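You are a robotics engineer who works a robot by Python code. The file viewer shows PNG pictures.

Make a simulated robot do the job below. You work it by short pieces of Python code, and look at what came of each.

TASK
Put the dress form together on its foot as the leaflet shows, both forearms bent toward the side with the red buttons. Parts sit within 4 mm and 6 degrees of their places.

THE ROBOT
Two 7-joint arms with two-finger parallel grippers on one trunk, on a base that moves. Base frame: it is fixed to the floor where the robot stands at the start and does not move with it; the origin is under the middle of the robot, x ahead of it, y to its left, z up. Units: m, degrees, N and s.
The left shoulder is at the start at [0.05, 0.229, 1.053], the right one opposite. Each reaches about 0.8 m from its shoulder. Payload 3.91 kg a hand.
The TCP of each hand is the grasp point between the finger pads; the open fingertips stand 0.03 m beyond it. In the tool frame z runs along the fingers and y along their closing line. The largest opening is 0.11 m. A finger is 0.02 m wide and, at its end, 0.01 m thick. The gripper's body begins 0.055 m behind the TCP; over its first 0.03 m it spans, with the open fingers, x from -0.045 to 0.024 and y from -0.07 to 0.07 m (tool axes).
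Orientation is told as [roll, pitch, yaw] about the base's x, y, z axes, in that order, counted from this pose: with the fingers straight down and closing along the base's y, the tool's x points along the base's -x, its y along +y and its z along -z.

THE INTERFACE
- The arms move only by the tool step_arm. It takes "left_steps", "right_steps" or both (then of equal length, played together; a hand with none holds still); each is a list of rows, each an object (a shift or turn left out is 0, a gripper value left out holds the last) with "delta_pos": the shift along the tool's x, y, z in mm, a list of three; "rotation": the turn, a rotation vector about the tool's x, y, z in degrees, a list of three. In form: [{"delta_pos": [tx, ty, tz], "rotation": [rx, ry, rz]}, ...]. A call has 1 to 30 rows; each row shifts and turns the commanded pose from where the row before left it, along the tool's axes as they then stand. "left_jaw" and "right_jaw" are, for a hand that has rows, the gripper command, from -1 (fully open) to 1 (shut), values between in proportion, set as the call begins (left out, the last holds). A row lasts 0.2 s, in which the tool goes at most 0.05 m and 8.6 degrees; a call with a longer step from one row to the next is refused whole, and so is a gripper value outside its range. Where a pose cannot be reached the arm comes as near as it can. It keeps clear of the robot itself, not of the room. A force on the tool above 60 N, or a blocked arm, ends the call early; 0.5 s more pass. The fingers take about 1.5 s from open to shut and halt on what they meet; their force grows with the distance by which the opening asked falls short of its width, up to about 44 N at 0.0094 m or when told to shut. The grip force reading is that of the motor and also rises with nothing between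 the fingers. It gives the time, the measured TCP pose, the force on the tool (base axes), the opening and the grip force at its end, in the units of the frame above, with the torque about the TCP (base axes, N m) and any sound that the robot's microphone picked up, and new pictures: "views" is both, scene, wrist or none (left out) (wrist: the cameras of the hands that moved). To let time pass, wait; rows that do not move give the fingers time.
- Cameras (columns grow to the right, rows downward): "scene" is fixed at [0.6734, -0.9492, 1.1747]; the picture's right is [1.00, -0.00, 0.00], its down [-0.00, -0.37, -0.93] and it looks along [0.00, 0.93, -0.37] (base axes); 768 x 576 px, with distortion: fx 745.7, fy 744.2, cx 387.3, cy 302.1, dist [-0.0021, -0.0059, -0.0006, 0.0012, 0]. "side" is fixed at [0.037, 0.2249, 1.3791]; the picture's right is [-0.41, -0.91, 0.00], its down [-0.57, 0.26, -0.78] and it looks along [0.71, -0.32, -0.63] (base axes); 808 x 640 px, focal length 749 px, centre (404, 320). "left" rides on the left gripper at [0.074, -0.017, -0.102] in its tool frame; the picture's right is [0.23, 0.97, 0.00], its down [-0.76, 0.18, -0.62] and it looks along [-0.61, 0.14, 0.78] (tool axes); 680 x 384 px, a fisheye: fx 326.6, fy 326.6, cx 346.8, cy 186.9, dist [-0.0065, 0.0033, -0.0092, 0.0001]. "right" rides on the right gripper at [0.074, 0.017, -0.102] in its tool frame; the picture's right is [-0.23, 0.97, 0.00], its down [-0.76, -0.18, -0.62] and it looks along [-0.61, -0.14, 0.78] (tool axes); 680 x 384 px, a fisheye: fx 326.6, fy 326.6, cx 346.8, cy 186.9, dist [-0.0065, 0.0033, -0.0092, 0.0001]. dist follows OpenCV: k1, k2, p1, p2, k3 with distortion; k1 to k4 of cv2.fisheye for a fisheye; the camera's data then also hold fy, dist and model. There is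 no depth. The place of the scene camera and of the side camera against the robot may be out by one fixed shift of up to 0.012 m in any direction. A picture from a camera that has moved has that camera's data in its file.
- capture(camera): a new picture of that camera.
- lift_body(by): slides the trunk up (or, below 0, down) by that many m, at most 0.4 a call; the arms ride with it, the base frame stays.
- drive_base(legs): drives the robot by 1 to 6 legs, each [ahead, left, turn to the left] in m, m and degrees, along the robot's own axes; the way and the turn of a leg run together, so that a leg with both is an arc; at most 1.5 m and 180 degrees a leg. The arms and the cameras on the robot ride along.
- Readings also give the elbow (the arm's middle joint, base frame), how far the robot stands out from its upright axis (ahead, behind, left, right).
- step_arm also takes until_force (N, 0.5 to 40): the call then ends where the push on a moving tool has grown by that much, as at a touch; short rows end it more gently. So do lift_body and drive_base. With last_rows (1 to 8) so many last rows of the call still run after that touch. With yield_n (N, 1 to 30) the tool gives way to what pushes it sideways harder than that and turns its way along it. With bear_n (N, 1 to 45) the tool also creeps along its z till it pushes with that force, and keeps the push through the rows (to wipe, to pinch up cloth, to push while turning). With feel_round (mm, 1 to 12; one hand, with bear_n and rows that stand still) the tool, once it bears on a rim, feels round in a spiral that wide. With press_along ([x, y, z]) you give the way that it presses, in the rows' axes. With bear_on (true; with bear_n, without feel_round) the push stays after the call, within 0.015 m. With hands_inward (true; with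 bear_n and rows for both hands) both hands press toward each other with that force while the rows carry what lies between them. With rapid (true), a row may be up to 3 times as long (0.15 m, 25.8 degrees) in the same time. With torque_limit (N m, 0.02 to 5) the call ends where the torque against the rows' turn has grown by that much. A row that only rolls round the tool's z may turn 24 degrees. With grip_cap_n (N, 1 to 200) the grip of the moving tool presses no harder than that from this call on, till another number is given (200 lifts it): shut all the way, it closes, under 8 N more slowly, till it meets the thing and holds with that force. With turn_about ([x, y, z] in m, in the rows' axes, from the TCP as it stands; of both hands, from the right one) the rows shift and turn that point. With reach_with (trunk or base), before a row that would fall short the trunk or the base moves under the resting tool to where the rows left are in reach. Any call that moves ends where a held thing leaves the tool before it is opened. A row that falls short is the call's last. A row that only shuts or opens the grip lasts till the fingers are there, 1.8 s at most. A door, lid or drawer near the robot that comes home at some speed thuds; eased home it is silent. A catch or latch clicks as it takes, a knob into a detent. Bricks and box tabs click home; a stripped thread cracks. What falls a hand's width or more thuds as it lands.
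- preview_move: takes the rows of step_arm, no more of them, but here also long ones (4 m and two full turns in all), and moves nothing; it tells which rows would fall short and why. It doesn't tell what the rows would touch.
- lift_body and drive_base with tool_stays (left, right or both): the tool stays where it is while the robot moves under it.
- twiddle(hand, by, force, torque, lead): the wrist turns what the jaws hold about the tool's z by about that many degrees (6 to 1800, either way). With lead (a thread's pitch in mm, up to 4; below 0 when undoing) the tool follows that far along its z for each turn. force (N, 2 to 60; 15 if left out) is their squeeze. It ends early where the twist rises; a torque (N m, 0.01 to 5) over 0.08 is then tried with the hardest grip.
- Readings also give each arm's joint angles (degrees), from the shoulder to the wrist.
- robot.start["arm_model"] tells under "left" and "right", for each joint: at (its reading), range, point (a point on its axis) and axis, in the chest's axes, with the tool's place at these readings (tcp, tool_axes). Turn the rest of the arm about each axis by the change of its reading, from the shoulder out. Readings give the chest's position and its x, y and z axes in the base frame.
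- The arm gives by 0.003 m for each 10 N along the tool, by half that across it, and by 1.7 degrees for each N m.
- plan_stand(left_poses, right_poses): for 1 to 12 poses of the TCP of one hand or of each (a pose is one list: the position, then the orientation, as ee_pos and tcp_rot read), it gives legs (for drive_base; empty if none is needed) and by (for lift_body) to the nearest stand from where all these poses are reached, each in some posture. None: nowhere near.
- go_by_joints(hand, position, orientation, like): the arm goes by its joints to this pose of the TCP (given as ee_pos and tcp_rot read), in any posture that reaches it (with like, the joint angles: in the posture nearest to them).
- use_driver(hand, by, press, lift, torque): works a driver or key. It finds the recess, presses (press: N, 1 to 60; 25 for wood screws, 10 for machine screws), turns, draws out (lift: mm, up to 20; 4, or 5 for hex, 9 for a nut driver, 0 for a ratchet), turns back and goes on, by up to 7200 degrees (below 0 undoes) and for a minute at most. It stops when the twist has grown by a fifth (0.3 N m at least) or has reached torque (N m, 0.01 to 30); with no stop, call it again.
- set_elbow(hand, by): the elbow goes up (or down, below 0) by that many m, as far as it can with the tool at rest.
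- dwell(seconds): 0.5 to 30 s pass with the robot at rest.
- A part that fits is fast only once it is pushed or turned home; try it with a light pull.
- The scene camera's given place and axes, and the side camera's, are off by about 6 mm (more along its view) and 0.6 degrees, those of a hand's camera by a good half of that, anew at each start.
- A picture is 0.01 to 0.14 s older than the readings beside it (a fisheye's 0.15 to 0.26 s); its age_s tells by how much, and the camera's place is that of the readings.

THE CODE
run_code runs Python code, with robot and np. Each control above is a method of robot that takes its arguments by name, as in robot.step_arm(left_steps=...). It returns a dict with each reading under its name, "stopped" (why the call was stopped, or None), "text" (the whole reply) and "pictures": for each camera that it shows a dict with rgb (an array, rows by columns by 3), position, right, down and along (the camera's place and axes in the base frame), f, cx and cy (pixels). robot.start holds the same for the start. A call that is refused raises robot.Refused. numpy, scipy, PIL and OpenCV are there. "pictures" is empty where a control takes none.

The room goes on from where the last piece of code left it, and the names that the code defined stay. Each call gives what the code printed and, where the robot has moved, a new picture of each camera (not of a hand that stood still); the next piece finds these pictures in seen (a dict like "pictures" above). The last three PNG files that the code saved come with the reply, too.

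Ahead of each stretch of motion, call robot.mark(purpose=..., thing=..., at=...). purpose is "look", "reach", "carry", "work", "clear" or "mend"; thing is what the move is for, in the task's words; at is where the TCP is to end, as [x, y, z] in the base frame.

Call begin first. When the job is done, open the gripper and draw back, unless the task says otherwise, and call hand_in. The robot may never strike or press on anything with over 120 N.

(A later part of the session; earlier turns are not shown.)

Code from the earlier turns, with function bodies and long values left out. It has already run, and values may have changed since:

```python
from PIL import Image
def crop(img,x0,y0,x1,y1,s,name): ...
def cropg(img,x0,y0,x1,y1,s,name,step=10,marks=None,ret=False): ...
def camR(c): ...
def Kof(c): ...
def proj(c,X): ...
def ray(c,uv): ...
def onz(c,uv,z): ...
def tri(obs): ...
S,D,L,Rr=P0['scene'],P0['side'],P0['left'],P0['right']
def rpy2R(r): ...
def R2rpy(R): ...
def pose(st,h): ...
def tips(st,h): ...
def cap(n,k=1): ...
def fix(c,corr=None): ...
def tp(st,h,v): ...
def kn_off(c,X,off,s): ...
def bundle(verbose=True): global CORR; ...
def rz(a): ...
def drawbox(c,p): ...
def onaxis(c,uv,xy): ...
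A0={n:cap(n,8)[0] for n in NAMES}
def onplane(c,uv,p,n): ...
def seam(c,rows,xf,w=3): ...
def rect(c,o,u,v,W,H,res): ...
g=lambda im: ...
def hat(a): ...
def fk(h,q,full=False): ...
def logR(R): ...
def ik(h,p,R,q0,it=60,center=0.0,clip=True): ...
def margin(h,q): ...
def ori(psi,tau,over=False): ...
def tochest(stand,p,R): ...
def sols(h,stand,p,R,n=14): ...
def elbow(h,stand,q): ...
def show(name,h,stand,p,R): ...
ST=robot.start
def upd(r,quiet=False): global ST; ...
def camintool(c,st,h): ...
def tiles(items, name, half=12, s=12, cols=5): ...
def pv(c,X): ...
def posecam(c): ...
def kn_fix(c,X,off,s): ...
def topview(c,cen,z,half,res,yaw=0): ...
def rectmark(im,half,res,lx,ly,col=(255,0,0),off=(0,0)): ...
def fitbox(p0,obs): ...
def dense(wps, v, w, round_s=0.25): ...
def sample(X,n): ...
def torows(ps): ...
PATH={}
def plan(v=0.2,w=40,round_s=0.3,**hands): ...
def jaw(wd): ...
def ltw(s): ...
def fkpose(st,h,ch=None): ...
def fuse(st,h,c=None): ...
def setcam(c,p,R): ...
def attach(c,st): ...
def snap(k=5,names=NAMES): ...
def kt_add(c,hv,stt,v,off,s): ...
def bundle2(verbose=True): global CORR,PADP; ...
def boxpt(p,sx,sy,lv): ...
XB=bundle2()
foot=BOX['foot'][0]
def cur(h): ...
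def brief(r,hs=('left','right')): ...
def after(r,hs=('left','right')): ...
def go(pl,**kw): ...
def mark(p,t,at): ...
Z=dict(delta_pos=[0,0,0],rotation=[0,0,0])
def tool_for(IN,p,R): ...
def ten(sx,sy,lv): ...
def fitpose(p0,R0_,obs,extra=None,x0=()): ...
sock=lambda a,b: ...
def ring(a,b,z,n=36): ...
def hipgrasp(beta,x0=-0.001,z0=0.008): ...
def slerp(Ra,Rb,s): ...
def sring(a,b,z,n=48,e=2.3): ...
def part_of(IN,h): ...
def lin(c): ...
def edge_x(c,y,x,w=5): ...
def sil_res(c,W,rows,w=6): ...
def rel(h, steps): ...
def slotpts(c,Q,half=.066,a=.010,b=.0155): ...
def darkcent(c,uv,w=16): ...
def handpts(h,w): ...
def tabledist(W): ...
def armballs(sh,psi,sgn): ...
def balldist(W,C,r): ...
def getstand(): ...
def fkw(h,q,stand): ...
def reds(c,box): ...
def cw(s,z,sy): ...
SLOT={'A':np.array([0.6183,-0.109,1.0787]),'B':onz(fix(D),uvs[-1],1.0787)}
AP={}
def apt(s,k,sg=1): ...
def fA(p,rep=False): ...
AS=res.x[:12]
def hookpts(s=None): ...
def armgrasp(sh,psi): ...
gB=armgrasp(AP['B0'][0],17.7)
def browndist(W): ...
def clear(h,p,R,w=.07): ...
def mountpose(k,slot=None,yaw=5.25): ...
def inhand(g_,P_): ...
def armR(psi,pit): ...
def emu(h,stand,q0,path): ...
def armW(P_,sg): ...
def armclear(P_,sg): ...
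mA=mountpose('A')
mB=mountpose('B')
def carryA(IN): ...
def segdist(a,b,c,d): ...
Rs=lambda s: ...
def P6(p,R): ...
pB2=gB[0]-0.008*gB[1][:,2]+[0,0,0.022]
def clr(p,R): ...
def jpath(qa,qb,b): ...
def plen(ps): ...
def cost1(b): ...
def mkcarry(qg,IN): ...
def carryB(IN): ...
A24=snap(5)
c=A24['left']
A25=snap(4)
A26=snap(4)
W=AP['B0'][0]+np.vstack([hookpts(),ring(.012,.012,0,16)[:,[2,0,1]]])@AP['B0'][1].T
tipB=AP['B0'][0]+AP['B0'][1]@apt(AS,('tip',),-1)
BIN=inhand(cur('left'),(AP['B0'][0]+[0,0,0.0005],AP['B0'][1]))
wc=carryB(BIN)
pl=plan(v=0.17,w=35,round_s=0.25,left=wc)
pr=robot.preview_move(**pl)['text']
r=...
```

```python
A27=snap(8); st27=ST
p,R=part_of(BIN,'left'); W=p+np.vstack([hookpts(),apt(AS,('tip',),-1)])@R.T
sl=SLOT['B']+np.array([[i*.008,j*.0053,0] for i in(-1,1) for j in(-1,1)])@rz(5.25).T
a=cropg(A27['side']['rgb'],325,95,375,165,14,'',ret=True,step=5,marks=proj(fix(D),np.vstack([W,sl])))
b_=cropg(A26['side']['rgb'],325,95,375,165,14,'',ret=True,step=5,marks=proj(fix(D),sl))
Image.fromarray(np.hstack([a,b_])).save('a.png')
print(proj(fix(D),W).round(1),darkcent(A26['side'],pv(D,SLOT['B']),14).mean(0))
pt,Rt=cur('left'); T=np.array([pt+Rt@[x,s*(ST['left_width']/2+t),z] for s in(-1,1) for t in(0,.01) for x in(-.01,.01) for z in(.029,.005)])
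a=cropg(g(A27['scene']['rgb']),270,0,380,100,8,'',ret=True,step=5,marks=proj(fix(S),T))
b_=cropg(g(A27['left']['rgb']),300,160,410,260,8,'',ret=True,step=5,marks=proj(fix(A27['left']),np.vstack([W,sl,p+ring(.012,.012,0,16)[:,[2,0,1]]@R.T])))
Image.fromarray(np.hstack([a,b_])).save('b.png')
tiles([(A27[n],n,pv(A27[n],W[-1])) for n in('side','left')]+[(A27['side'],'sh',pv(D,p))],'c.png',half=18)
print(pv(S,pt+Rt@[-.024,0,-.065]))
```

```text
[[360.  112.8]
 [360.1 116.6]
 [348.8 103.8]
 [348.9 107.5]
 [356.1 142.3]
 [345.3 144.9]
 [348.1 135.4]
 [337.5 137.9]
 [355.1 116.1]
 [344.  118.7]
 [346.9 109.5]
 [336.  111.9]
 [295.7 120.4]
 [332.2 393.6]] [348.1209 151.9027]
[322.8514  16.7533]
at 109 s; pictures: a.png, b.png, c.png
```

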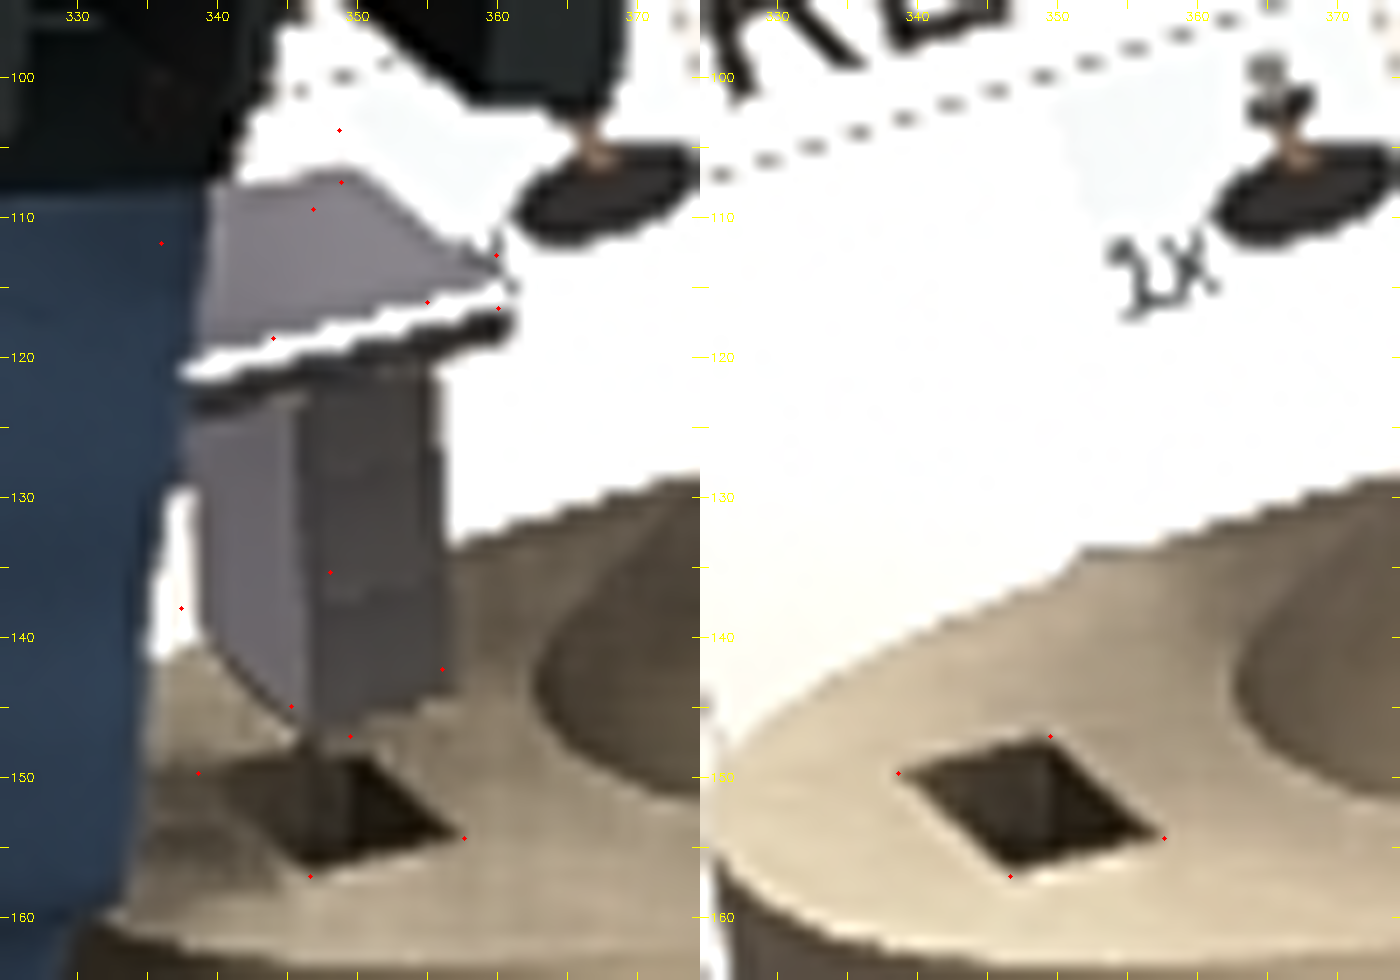

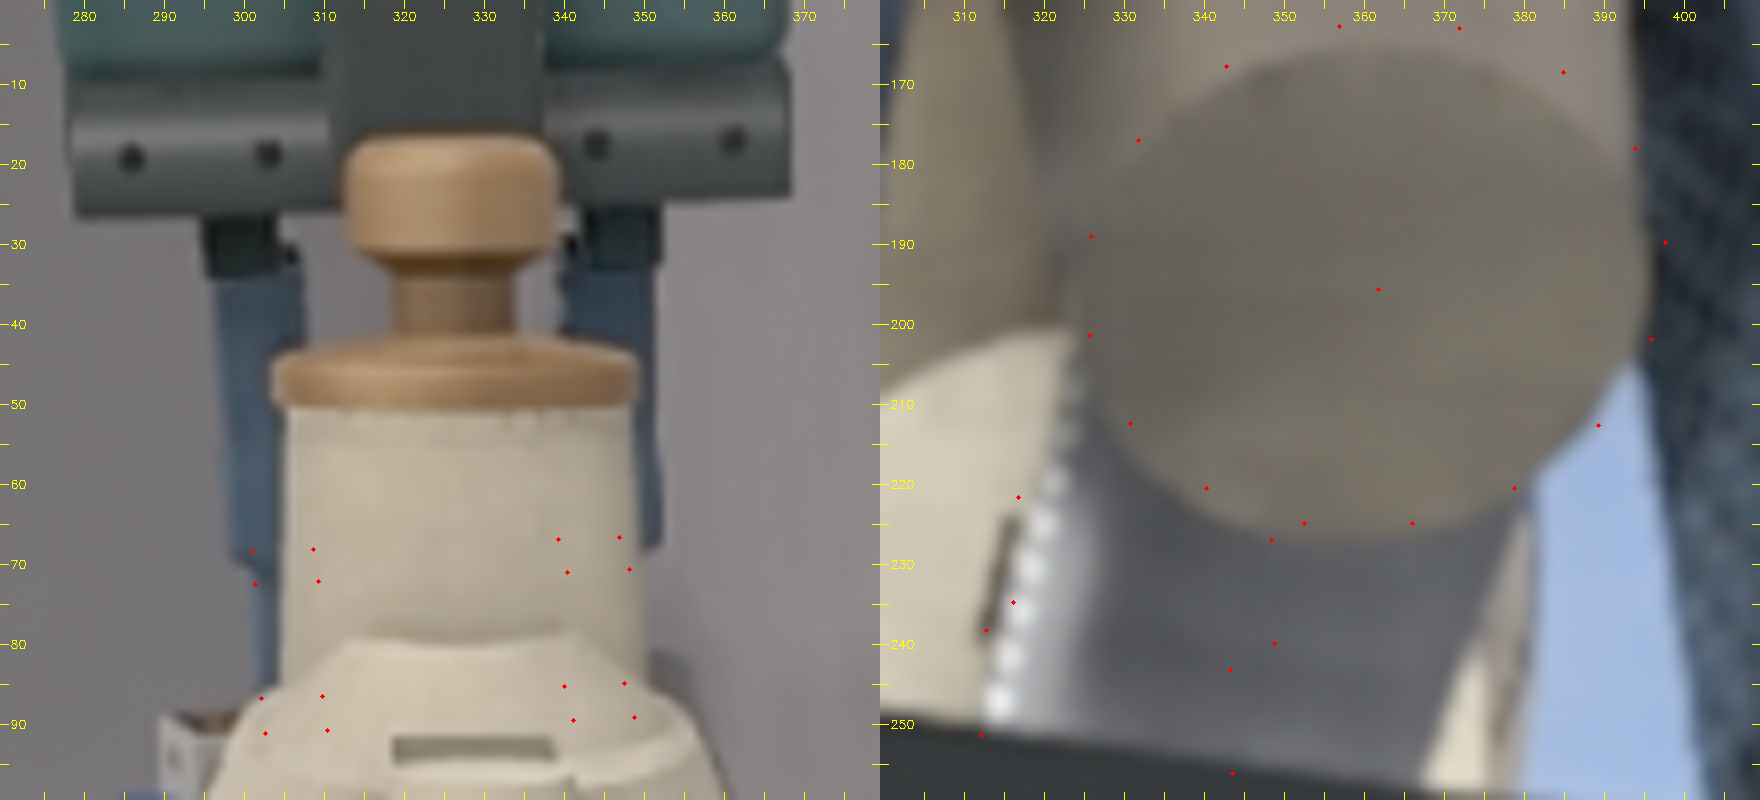

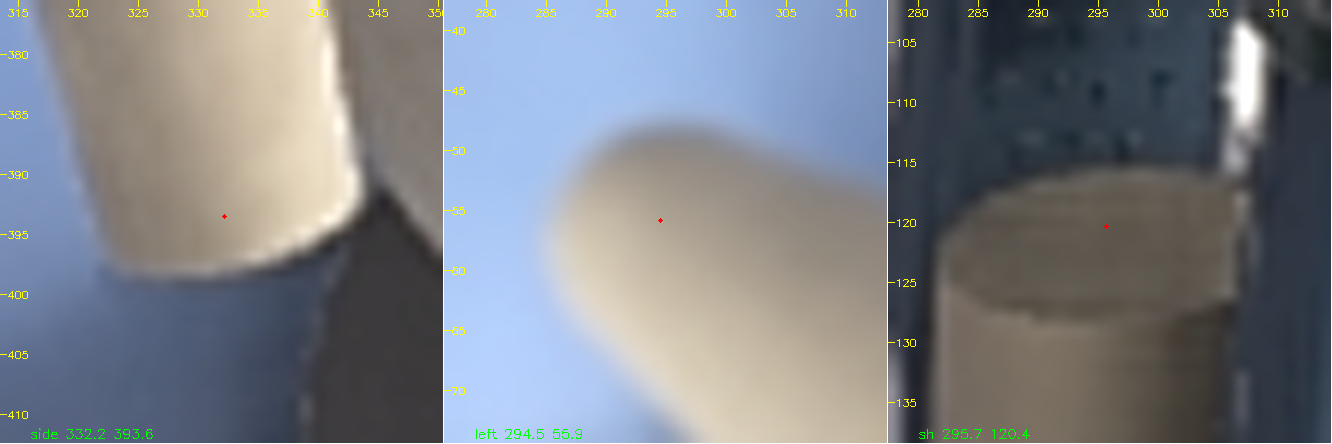

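```python
r=go(rel('left',[([0.0004,0,-0.002],1),([0,0,-0.012],6),([0,0,-0.025],7)]),until_force=6)
p,R=part_of(BIN,'left'); print(p-mB[0],np.degrees(logR(R@mB[1].T)),'peg tip',p+R@[.031,0,.0448]-SLOT['B'])
```

```text
t 110.8 stopped stopped in row 8 (left hand): the force on the tool changed by as much as was asked; the commanded pose now lies on the row's line, as far along as the tool got chest [0.0596, -0.0157, 1.1392]
  left [0.6016 0.0615 1.0887] [  1.7   9.9 -82.8] F [-0.1, 0.8, 1.0] T [-0.07, -0.02, -0.04] w 0.0401 43.6 q [107.0, 9.9, -92.5, 61.9, 97.9, -105.8, -32.2]
  > stopped in row 8 (left hand): the force on the tool changed by as much as was asked; the commanded pose now lies on the row's line, as far along as the tool got
[-0.0006  0.0006  0.0249] [-0.3906 -0.2056  0.3157] peg tip [-0.0002  0.0004 -0.0016]
at 111 s; pictures: scene, left, side
```

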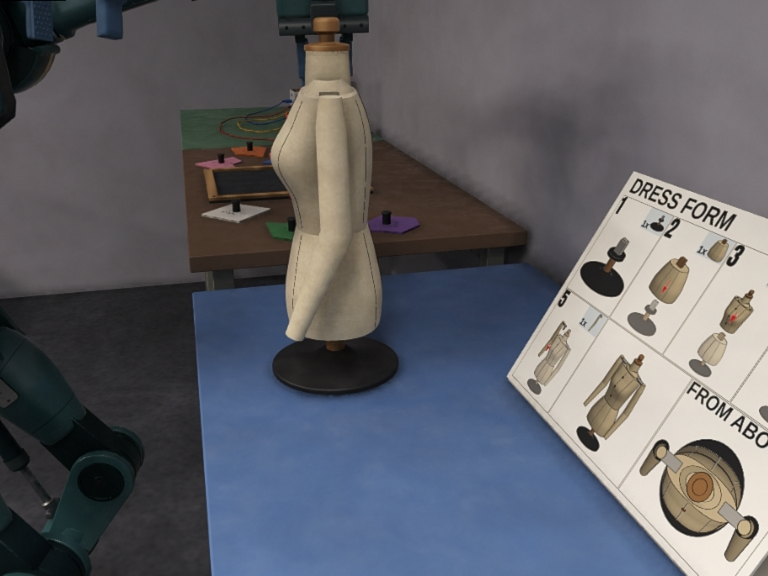

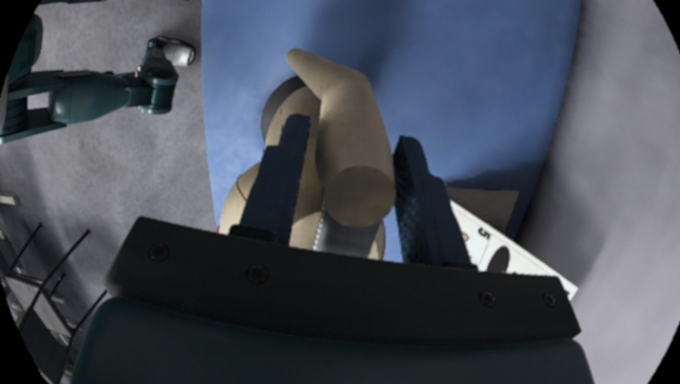

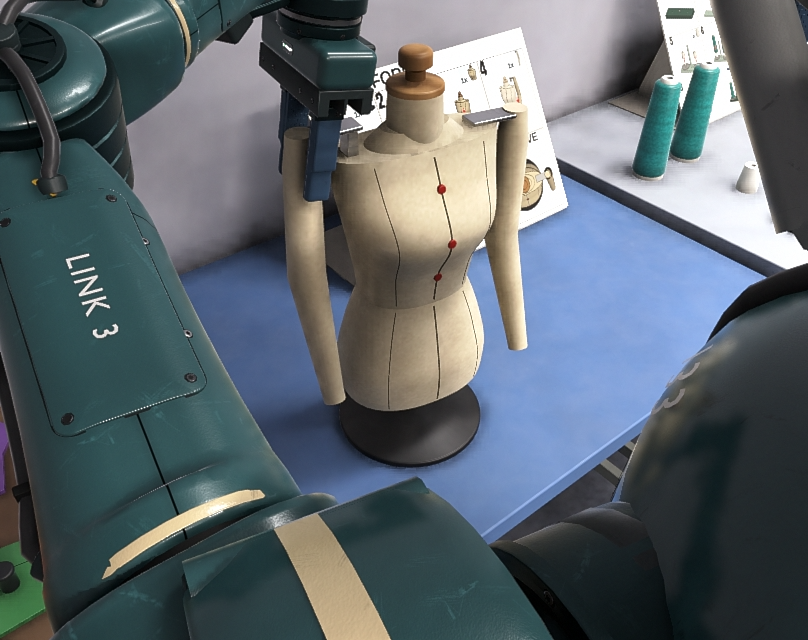

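```python
A28=snap(8); st28=ST
p,R=part_of(BIN,'left'); W=p+hookpts()@R.T
a=cropg(A28['side']['rgb'],325,105,375,165,14,'',ret=True,step=5,marks=proj(fix(D),sl))
b_=cropg(A26['side']['rgb'],325,105,375,165,14,'',ret=True,step=5,marks=proj(fix(D),sl))
Image.fromarray(np.hstack([a,b_])).save('a.png')
print(reds(A28['side'],(420,170,470,290)),reds(A26['side'],(420,170,470,290)))
Image.fromarray(np.hstack([cropg(g(A['scene']['rgb']),270,0,380,100,7,'',ret=True,step=5) for A in(A27,A28)])).save('b.png')
pt,Rt=cur('left'); print(pv(S,pt+Rt@[-.024,0,-.065]))
```

```text
[[440.9191 188.8189]
 [451.7017 243.9097]
 [437.5197 276.8113]] [[440.759  188.8261]
 [451.4344 243.9847]
 [437.5603 276.7712]]
[323.2795  25.6605]
at 111 s; pictures: a.png, b.png
```

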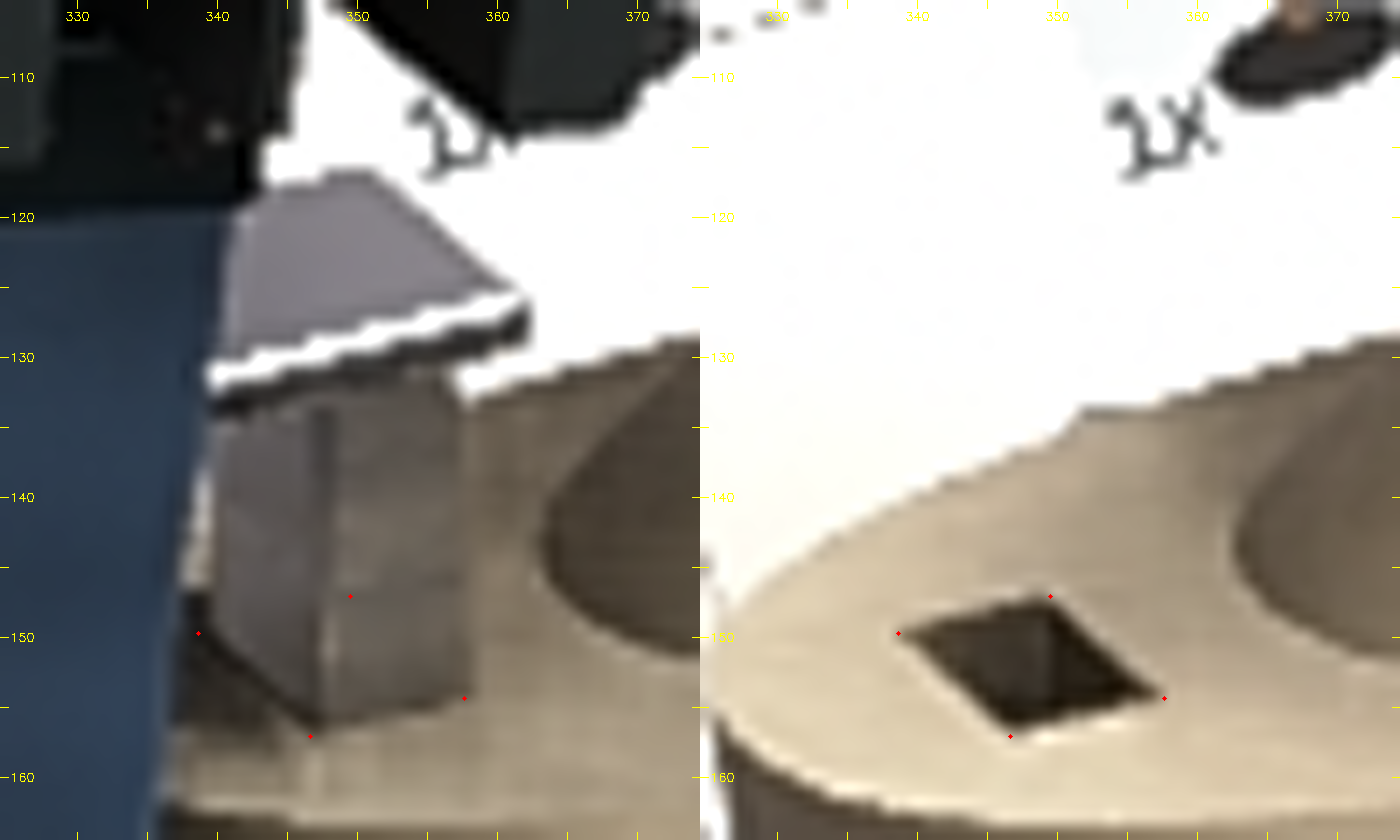

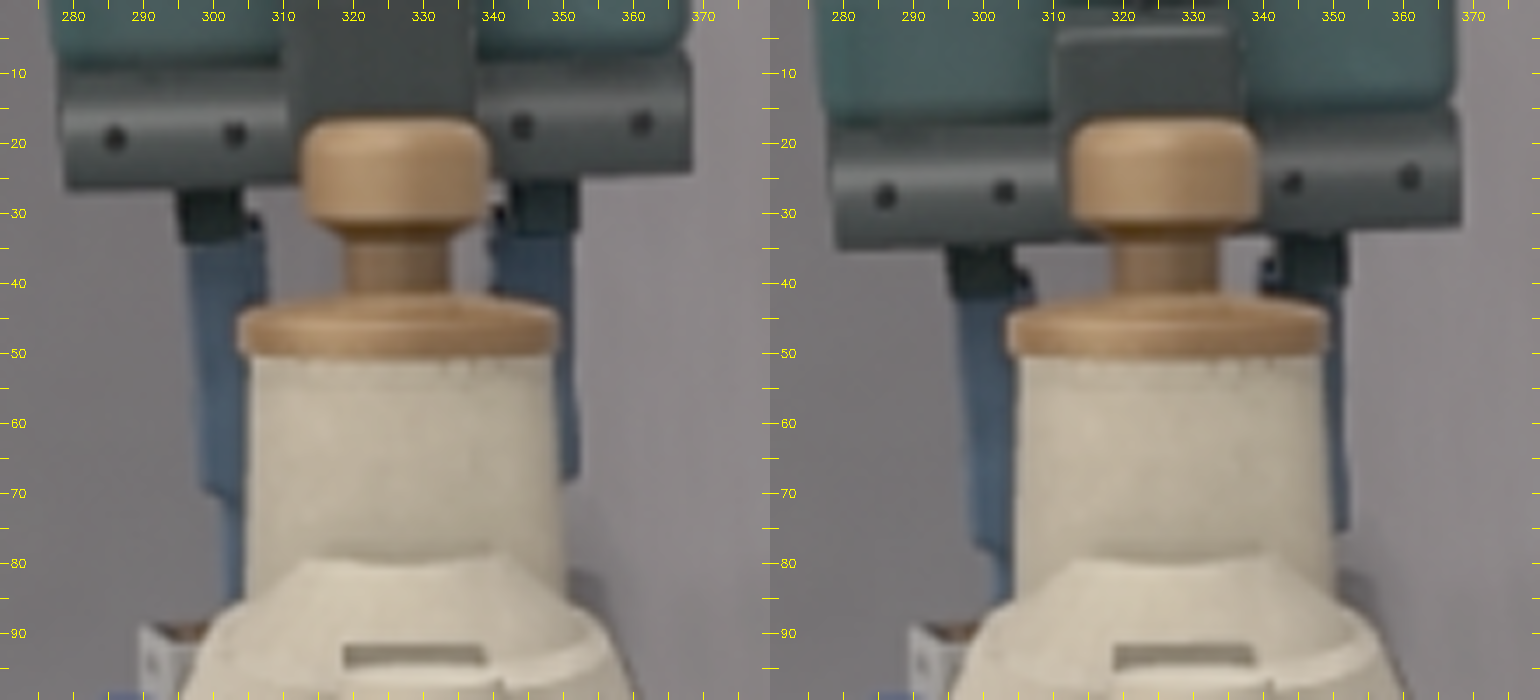

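```python
r=go(rel('left',[([0.0001,0.0007,0],1),([0,0,-0.006],3),([0,0,-0.022],6)]),until_force=6)
p,R=part_of(BIN,'left'); print(p-mB[0],np.degrees(logR(R@mB[1].T)),'peg tip',p+R@[.031,0,.0448]-SLOT['B'])
```

```text
t 113.8 stopped stopped in row 10 (left hand): the force on the tool changed by as much as was asked; the commanded pose now lies on the row's line, as far along as the tool got chest [0.0595, -0.0158, 1.1391]
  left [0.6018 0.0625 1.066 ] [  1.7   9.9 -82.9] F [-0.2, 0.3, 1.4] T [-0.05, 0.03, 0.0] w 0.0401 43.7 q [104.7, 10.8, -92.8, 64.0, 96.5, -104.0, -31.2]
  > stopped in row 10 (left hand): the force on the tool changed by as much as was asked; the commanded pose now lies on the row's line, as far along as the tool got
[-0.0004  0.0016  0.0022] [-0.3792 -0.164   0.2813] peg tip [-0.      0.0015 -0.0243]
at 114 s; pictures: scene, left, side
```

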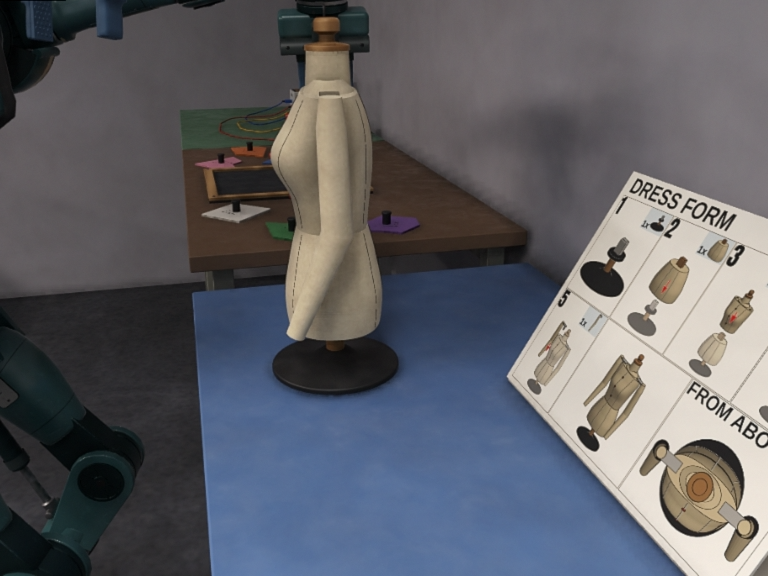

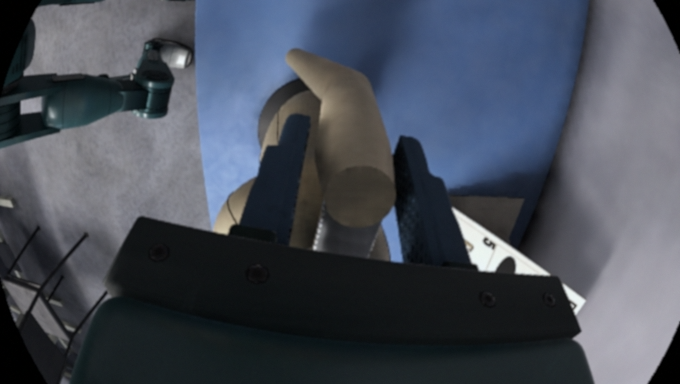

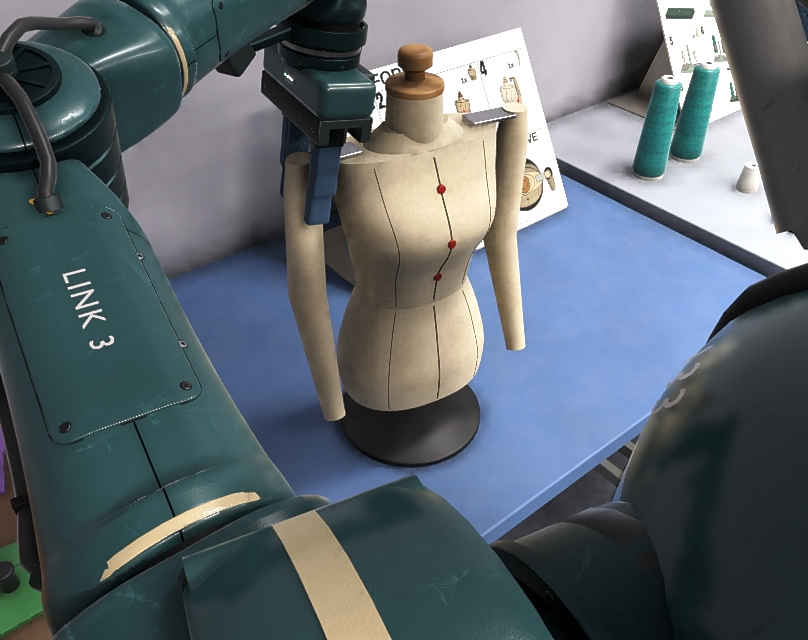

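```python
p0,Rc0=cur('left'); pl_=np.array([0.55,0.24,1.10])
mark('clear','second arm of the dress form',pl_)
r=go(dict(left_steps=[Z]),left_jaw=jaw(0.075))
pl=plan(v=0.16,round_s=0.25,left=[(p0+rz(5.25)@[0,0.06,0.022],Rc0,0.6),(pl_,Rc0)])
pr=robot.preview_move(**pl)['text']; print(pr)
if 'every row' in pr: r=go(pl,left_jaw=-1)
```

```text
t 114.5 stopped None chest [0.0596, -0.0157, 1.1392]
  left [0.6034 0.0623 1.0657] [  1.7   9.9 -82.8] F [-0.5, -0.2, -0.2] T [-0.01, 0.0, 0.04] w 0.0749 0.1 q [104.6, 10.7, -92.8, 63.8, 96.4, -103.9, -31.3]
  > left_mean force: [0.14, 0.2, 0.24]
  > right_mean force: [-0.2, -0.08, 0.07]
left 10 rows, max 31.5 0.0
every row is in reach
t 116.9 stopped None chest [0.0599, -0.0156, 1.1381]
  left [0.5476 0.2407 1.0987] [  1.7   9.9 -83.4] F [-0.5, -0.5, -0.3] T [0.0, 0.0, 0.02] w 0.1099 0.0 q [115.7, 42.0, -100.2, 89.3, 101.3, -104.2, -38.7]
at 117 s; pictures: scene, left, side
```

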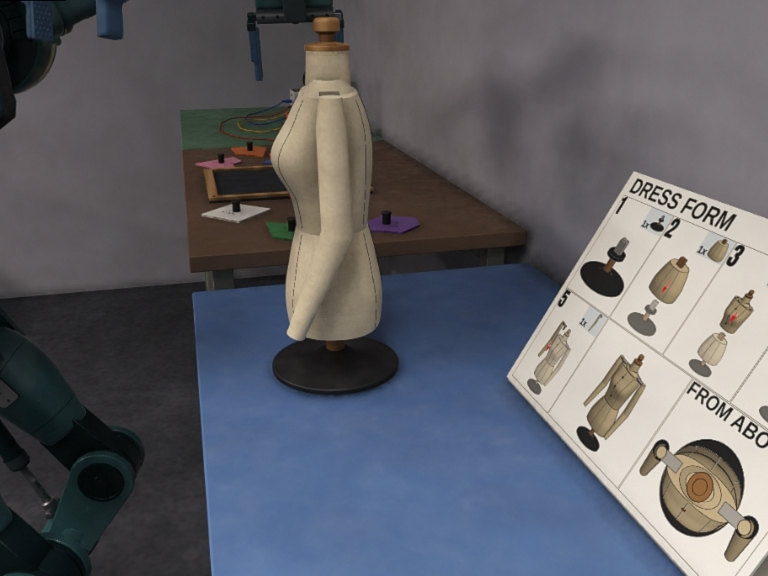

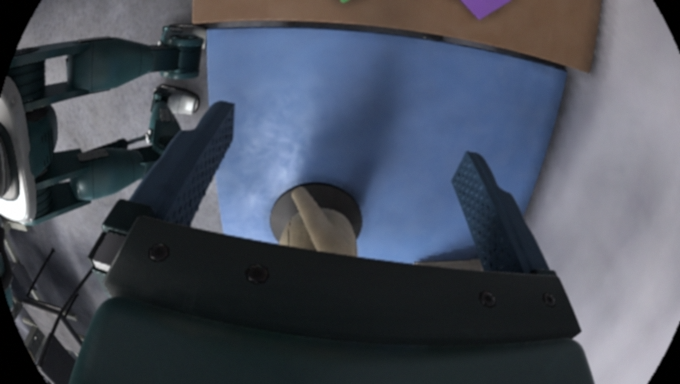

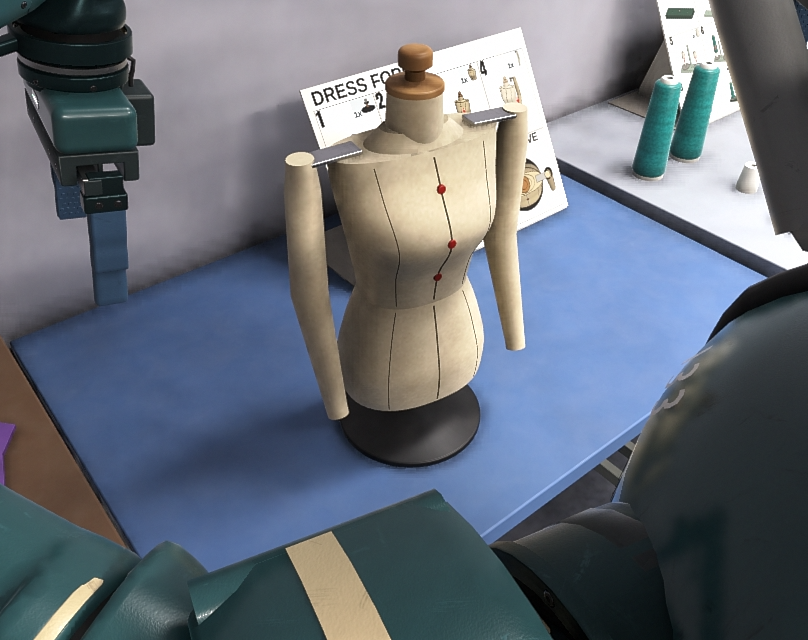

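```python
A29=snap(8)
W=np.vstack([m[0]+np.vstack([hookpts()[[0,1,2,3,12]],apt(AS,('tip',),sg)])@m[1].T for m,sg in((mA,1),(mB,-1))])
print(proj(fix(D),W).round(1))
cropg(A29['side']['rgb'],275,85,540,185,6,'a.png',marks=proj(fix(D),W))
a=cropg(A29['side']['rgb'],290,270,550,480,3,'',ret=True,marks=proj(fix(D),W)); b_=cropg(A29['scene']['rgb'],250,190,420,400,3,'',ret=True,marks=proj(fix(S),W))
Image.fromarray(np.hstack([a,b_])).save('b.png')
a=cropg(g(A24['left']['rgb']),0,40,160,160,5,'',ret=True); b_=cropg(g(A29['left']['rgb']),260,150,380,270,5,'',ret=True,marks=proj(fix(A29['left']),W))
Image.fromarray(np.hstack([a,b_])).save('c.png')
print('leaflet left corner shift',np.linalg.norm(onz(fix(S),(506.5,376.5),.724)-XB['leaf']))
for A in(A0,A29): print(sil_res(A['scene'],np.vstack([ring(.0845,.0845,z,90) for z in(.7225,.728)])+np.r_[foot[:2],0],range(358,370,2),3)[:,1:].mean(0))
```

```text
[[460.4 115.8]
 [460.2 119.2]
 [472.7 124.2]
 [472.5 127.6]
 [513.1 107.9]
 [518.8 345.1]
 [362.1 151.2]
 [362.2 154.8]
 [351.3 141.7]
 [351.5 145.2]
 [300.2 159.1]
 [333.8 417.6]]
leaflet left corner shift 0.025222243884072303
[-0.2849 -0.1503]
[-0.3469 -0.1124]
at 117 s; pictures: a.png, b.png, c.png
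```

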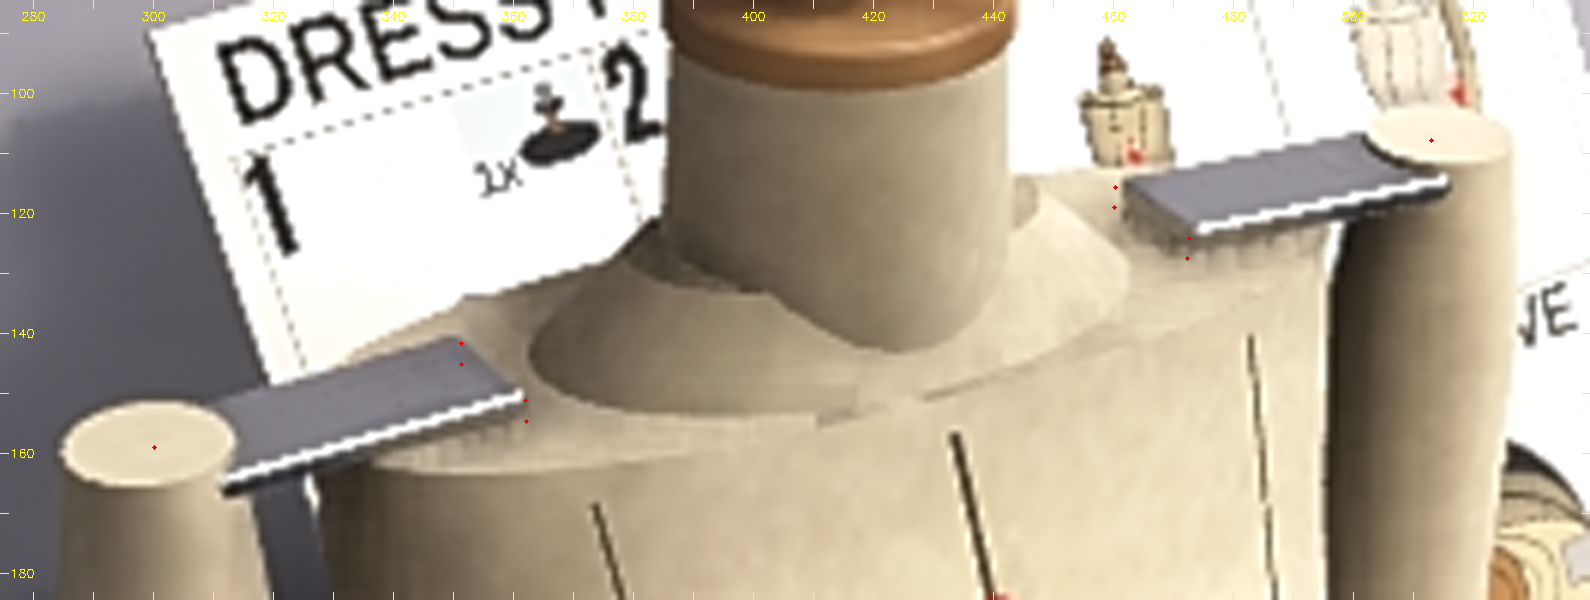

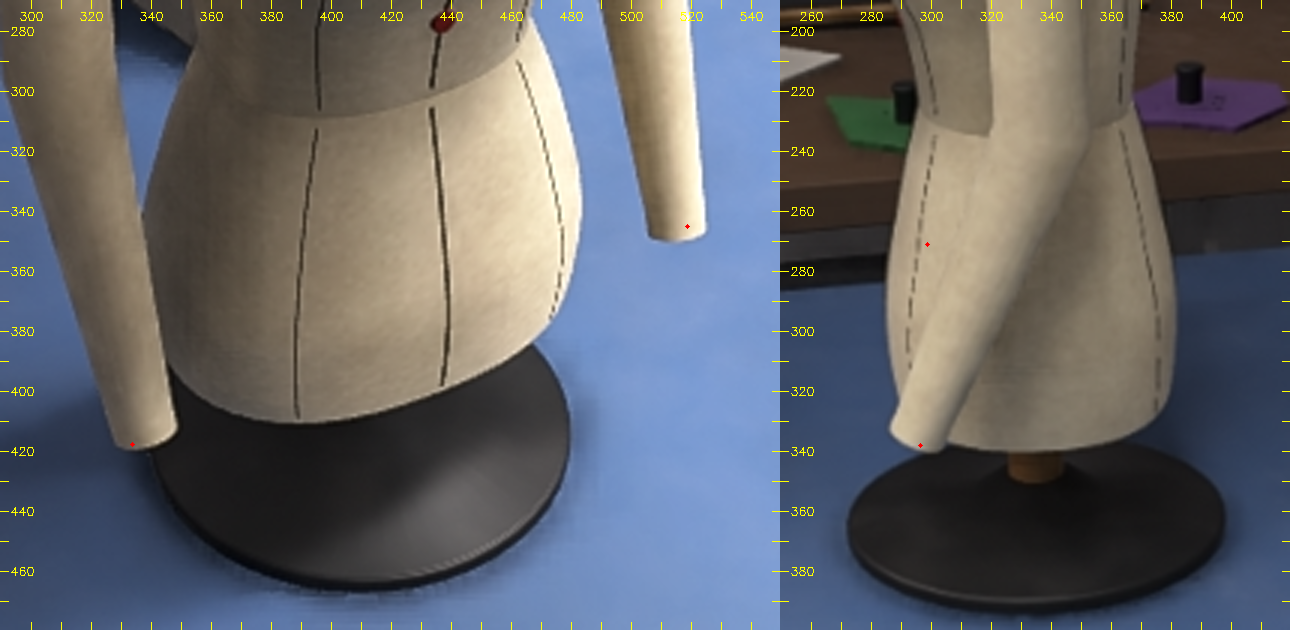

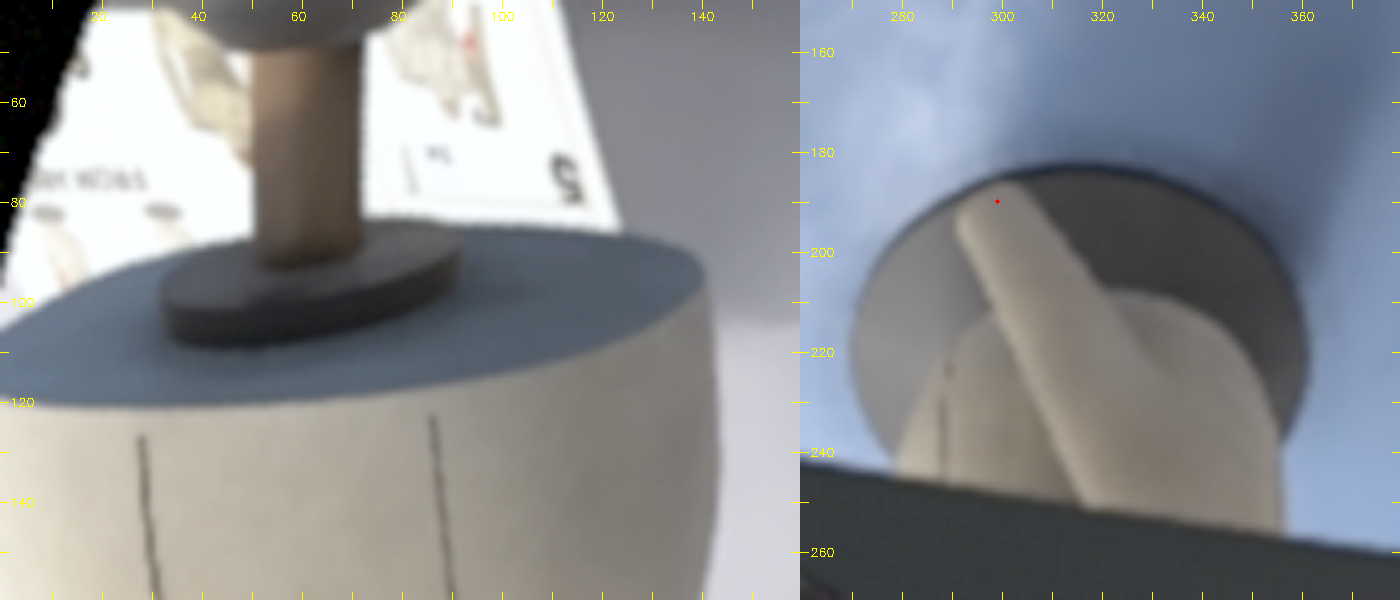

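Request:
hand_in()

```text
Handed in.
```

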